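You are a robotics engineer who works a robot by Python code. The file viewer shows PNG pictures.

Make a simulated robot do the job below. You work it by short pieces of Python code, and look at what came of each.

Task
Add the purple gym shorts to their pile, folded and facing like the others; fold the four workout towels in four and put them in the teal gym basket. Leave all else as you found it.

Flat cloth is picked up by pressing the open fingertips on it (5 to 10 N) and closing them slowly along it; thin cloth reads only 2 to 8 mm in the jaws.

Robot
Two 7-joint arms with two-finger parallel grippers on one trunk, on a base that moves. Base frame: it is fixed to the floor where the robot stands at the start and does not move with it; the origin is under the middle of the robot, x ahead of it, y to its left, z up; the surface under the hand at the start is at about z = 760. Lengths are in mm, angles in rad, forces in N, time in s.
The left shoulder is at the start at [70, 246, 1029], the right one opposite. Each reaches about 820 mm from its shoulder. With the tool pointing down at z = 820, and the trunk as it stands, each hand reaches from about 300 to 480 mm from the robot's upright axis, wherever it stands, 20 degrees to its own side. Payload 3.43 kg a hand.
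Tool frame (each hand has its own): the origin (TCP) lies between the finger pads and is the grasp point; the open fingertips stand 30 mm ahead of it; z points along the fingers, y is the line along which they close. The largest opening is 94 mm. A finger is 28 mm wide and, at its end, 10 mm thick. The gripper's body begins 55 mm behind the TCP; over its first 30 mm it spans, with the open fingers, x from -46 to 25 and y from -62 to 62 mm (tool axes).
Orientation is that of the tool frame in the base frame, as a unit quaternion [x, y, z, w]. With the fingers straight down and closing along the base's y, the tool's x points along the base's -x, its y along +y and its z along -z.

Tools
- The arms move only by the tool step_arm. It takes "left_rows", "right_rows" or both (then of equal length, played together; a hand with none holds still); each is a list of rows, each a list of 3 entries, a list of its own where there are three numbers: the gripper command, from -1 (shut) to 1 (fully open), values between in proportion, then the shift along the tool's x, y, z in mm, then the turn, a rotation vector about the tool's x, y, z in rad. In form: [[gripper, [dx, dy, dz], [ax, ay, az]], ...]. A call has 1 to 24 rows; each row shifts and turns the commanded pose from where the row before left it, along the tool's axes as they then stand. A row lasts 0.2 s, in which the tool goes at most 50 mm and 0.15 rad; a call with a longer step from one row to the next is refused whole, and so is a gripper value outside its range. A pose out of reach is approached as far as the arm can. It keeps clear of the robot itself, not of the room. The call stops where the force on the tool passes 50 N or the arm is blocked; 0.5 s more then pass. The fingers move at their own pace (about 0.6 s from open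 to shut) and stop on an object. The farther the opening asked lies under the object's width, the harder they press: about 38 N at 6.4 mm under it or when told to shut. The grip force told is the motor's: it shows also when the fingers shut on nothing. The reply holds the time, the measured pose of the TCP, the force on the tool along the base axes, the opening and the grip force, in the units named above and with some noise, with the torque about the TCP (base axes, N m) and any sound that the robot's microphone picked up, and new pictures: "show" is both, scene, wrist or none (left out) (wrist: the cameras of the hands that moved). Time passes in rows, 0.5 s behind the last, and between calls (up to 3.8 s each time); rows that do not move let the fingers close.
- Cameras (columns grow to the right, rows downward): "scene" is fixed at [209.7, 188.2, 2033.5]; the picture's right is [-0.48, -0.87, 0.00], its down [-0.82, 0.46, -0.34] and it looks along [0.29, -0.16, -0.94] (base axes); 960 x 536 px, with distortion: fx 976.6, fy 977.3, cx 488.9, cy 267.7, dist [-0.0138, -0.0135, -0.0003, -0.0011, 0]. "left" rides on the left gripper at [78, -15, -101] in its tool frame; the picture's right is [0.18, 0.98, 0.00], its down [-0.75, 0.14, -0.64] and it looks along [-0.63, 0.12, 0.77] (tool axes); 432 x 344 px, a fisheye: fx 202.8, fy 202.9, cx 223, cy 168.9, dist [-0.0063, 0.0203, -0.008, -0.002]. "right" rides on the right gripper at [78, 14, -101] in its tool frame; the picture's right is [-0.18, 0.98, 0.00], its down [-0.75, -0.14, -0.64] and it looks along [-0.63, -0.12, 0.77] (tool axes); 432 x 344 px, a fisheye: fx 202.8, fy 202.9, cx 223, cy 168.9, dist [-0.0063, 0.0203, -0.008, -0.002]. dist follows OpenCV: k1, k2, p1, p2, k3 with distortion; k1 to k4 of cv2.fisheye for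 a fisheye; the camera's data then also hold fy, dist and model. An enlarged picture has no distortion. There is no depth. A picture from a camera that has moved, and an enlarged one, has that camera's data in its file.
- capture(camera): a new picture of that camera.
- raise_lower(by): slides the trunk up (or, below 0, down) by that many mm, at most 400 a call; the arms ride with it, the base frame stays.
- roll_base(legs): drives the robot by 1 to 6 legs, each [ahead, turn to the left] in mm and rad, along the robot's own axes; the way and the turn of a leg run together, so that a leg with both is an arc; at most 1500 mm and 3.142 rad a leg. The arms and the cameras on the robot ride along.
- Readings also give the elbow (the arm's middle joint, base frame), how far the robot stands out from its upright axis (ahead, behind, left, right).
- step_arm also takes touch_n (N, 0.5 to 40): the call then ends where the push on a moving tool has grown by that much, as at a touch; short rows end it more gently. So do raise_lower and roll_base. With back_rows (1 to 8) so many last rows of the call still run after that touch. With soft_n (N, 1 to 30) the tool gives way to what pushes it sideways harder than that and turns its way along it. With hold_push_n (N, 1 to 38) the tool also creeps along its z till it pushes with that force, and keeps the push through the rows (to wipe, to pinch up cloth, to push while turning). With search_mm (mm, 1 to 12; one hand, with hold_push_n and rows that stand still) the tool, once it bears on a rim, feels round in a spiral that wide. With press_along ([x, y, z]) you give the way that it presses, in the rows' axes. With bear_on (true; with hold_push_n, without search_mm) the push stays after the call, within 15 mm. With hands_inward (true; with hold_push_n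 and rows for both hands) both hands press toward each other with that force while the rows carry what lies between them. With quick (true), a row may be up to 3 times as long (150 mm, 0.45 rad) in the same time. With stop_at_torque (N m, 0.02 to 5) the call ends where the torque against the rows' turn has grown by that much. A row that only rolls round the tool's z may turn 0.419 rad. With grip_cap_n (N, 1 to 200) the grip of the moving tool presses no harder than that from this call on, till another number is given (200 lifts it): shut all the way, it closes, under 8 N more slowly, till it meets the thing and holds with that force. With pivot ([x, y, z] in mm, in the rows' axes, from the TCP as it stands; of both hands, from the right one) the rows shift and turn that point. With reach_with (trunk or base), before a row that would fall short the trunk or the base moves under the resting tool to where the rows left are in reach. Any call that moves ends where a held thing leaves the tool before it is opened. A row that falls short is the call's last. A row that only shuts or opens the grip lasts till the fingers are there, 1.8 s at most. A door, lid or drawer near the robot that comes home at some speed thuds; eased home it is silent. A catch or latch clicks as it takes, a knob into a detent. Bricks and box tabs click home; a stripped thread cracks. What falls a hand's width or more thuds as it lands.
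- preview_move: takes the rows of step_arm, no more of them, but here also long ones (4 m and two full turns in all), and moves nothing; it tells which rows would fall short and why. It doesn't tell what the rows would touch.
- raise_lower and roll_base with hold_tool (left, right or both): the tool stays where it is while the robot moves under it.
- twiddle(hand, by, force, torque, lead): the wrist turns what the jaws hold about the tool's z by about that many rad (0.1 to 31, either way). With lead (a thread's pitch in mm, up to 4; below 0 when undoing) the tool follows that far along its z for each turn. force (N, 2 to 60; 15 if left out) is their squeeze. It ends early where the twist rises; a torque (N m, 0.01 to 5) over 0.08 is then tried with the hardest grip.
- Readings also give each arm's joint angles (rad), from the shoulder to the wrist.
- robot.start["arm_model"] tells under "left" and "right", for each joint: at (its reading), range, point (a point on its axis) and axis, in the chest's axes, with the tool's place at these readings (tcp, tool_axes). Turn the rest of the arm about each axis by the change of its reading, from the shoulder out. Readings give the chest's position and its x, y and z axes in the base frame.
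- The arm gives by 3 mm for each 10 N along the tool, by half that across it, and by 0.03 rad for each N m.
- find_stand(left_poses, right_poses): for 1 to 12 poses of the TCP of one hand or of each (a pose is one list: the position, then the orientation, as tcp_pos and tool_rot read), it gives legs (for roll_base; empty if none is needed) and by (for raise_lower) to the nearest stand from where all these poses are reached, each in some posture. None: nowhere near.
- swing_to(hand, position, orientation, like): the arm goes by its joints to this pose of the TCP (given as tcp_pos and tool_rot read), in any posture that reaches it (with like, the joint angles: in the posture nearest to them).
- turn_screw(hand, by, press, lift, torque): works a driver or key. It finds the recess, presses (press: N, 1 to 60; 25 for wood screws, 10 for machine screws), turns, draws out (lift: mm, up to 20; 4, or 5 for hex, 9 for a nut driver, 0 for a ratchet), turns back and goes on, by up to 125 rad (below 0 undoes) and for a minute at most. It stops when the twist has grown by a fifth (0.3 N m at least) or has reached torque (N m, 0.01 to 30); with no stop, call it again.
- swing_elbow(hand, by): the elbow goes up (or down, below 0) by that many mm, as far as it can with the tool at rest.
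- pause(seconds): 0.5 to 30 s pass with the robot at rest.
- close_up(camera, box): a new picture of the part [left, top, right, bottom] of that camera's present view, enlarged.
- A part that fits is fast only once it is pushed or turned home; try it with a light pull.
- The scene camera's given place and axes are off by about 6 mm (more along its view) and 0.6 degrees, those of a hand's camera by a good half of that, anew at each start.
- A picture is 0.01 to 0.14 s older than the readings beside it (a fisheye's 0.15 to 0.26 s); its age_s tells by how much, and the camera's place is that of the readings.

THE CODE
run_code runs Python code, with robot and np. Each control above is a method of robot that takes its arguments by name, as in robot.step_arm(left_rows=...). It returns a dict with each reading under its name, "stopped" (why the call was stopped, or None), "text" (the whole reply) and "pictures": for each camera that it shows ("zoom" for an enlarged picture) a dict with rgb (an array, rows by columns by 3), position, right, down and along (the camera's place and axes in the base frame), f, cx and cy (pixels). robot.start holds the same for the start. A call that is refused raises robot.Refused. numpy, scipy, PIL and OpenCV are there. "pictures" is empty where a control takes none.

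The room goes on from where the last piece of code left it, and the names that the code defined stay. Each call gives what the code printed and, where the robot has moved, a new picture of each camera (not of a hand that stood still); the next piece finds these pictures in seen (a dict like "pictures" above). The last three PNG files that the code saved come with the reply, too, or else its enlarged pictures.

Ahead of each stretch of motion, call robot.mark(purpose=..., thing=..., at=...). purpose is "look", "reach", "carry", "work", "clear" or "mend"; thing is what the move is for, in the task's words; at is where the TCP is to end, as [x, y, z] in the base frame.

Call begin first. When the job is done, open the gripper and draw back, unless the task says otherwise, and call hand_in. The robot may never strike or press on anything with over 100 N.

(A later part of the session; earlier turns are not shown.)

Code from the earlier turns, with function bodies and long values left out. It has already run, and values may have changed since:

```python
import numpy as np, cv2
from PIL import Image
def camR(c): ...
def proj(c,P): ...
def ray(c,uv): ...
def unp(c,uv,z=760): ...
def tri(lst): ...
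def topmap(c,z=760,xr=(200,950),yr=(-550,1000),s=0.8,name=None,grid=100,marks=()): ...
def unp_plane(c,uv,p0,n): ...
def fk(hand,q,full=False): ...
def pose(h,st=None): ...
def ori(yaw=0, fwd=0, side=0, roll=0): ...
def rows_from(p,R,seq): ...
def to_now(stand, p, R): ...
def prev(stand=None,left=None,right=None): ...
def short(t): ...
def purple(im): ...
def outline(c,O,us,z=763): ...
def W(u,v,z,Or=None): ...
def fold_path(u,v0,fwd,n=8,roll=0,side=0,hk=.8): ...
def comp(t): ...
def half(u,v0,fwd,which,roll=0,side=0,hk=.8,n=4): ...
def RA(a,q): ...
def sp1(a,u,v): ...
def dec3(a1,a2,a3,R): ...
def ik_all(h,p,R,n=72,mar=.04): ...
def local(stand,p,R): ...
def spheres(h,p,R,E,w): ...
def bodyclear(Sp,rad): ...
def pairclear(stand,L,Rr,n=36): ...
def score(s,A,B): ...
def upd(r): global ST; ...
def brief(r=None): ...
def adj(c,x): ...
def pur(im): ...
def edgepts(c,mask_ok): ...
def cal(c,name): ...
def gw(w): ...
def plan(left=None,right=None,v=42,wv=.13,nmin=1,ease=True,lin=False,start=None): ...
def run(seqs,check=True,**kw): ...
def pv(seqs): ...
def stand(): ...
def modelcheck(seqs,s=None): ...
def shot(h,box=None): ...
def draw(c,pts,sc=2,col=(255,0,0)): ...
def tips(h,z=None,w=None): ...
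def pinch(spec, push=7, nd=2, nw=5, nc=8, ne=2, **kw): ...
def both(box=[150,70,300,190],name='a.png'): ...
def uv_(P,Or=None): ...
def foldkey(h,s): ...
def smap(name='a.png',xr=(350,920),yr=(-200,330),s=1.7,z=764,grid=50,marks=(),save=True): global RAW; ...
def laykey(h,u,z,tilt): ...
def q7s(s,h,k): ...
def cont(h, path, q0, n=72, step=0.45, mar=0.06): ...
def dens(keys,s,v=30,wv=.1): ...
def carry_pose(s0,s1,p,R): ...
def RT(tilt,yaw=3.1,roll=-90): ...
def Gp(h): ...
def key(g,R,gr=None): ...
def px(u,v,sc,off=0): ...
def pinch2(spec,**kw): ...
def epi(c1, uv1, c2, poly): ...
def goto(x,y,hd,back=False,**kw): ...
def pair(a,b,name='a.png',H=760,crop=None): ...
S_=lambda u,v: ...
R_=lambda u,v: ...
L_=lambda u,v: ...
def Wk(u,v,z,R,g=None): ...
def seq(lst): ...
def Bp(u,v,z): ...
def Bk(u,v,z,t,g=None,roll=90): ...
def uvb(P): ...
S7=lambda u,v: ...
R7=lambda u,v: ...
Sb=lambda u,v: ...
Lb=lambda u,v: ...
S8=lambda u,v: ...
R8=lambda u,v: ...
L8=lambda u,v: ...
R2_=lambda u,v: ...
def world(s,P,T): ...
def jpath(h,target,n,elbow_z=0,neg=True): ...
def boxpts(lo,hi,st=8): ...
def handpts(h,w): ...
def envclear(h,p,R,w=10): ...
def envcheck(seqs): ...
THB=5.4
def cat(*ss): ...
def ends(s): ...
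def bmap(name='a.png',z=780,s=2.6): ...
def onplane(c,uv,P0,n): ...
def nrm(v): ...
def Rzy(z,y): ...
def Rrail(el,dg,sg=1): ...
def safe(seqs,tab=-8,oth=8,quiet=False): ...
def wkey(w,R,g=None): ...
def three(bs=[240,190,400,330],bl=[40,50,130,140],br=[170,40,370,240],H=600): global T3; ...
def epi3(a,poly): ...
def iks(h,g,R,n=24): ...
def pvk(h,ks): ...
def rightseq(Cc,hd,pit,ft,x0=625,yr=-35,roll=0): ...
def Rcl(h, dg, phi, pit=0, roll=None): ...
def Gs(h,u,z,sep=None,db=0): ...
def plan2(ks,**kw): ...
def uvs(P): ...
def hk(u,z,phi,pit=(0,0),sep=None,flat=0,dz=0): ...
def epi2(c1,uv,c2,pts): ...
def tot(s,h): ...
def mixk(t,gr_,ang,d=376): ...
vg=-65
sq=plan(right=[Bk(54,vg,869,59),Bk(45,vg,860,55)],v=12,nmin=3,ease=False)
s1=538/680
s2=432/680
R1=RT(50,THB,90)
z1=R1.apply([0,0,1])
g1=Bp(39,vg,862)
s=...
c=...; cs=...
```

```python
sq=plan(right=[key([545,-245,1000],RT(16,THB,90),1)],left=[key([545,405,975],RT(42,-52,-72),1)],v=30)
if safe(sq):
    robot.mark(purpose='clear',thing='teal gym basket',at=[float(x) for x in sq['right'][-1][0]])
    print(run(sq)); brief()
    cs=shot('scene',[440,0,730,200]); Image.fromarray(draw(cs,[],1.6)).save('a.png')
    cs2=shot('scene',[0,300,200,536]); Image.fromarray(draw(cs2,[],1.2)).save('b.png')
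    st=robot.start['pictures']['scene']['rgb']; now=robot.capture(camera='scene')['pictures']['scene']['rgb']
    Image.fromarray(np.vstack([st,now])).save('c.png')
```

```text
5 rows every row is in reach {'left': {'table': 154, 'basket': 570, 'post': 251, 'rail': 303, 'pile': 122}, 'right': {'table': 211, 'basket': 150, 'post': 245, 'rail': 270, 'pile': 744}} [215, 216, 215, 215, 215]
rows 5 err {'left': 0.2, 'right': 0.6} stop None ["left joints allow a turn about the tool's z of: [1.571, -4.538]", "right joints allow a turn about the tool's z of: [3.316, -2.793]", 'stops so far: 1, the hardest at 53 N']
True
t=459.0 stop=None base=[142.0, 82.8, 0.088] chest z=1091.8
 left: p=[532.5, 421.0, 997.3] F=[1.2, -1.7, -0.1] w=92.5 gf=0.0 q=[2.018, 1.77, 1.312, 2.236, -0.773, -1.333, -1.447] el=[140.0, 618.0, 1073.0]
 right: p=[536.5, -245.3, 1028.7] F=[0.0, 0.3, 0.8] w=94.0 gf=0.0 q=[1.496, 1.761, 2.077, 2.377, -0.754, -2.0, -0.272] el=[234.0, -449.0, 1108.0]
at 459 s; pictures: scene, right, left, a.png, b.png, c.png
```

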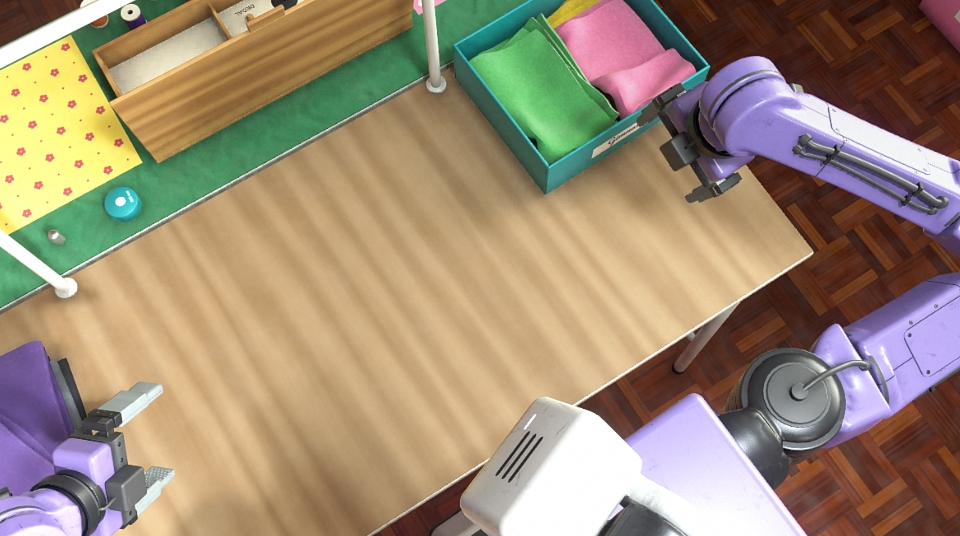

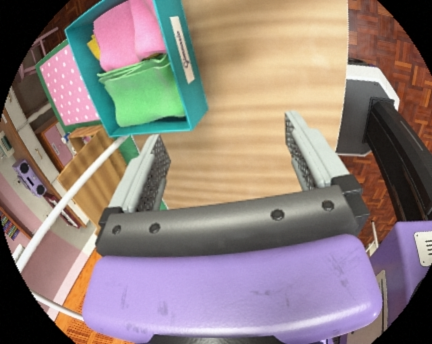

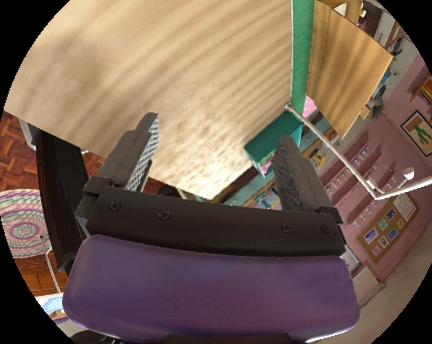

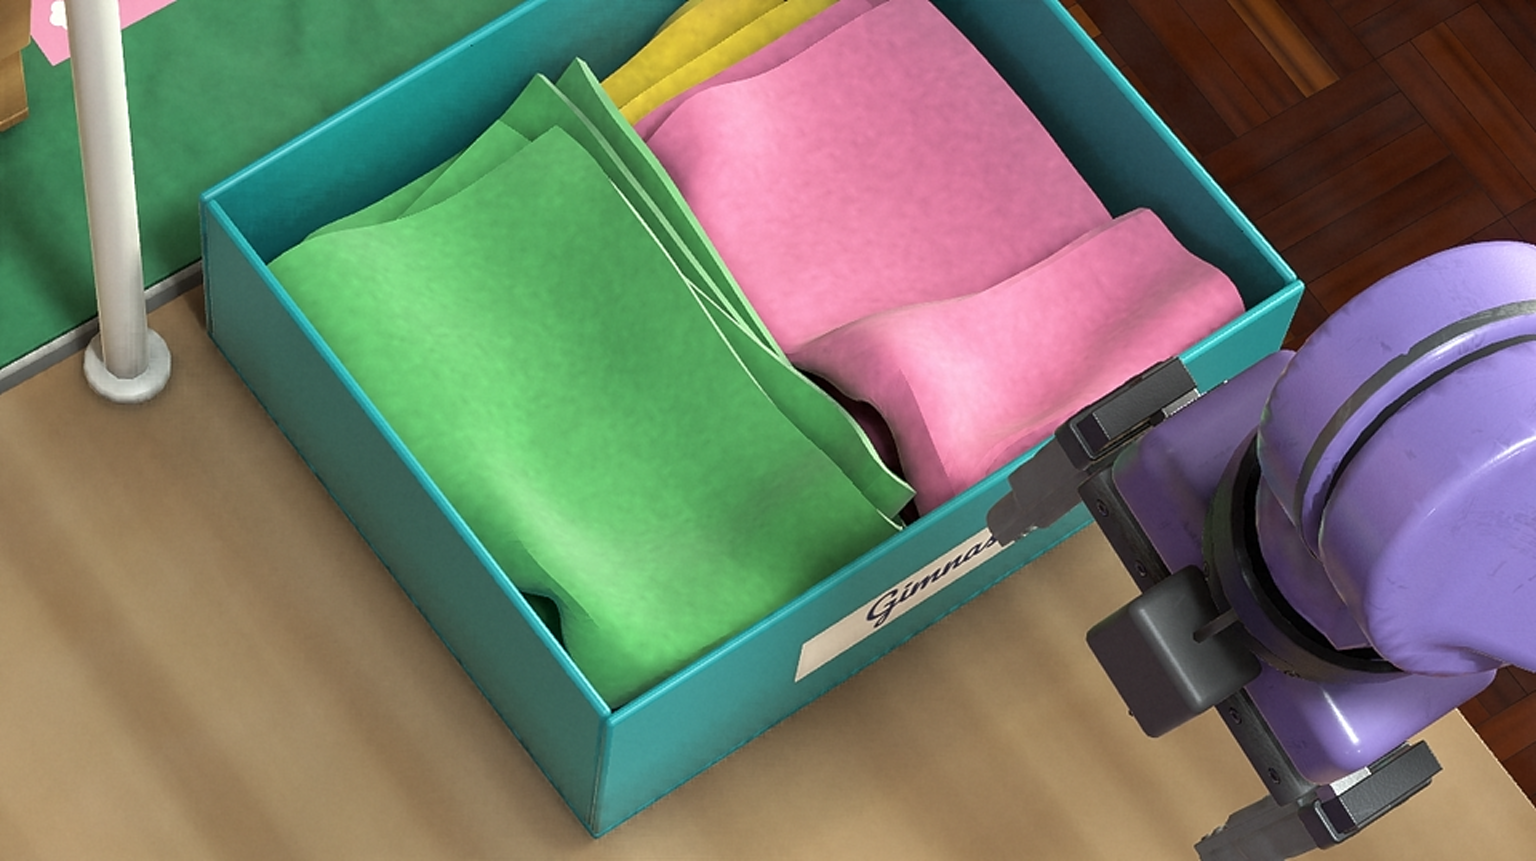

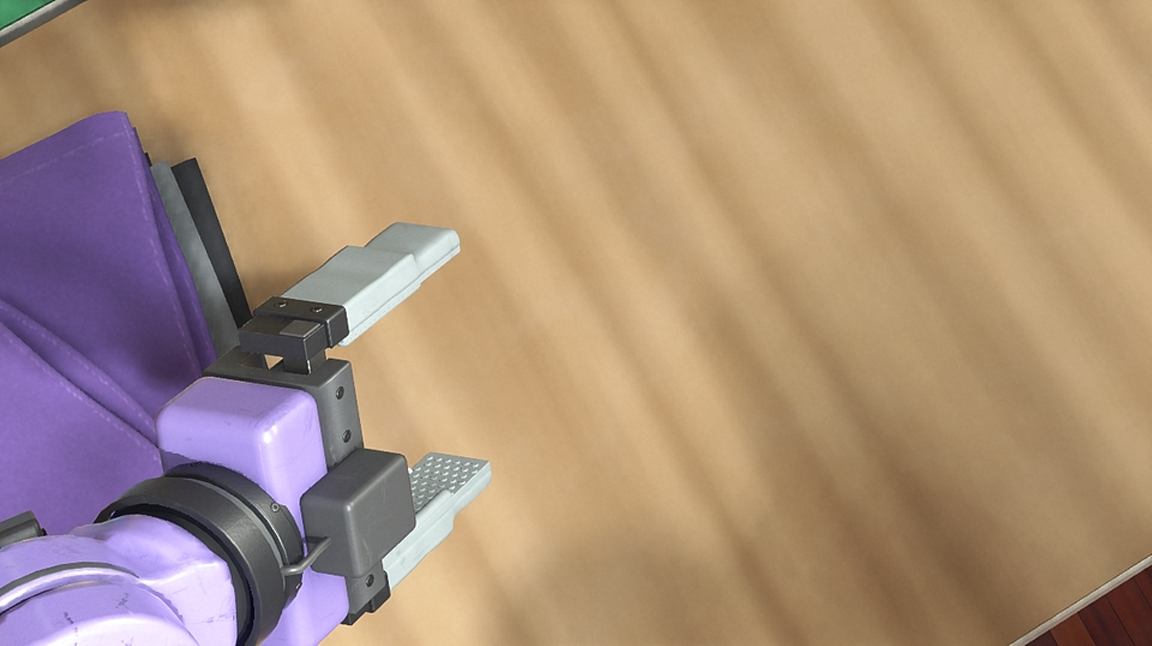

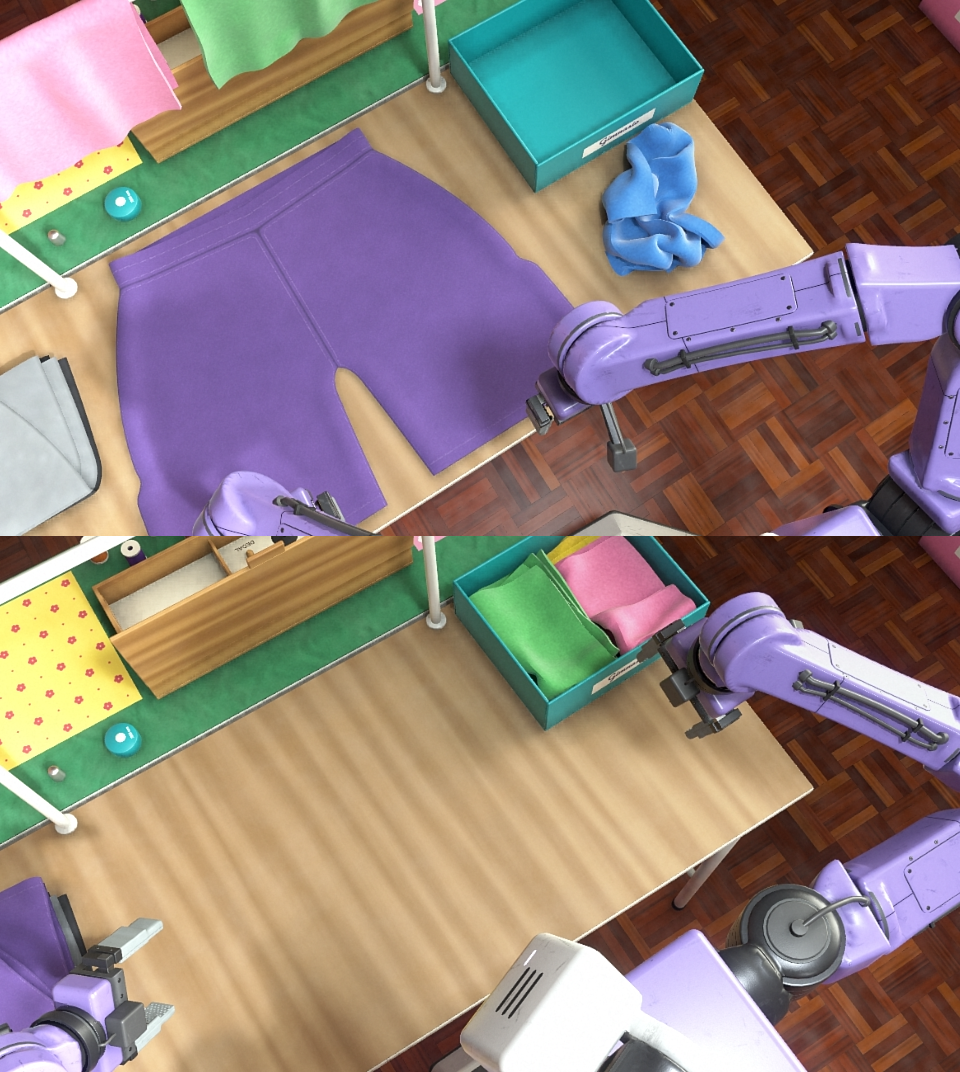

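```python
c=shot('right',[60,0,210,140]); Image.fromarray(draw(c,[],2.2)).save('a.png')
```

```text
at 459 s; pictures: a.png
```

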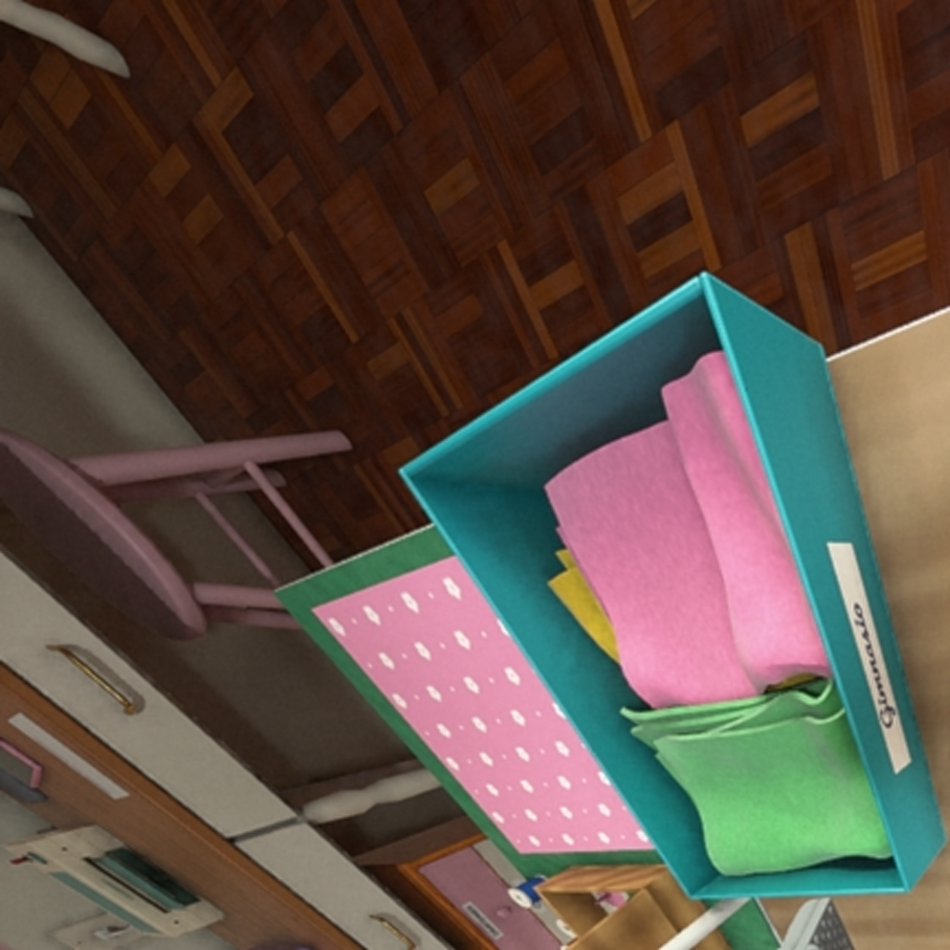

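Request:
hand_in()

```text
Handed in.
```

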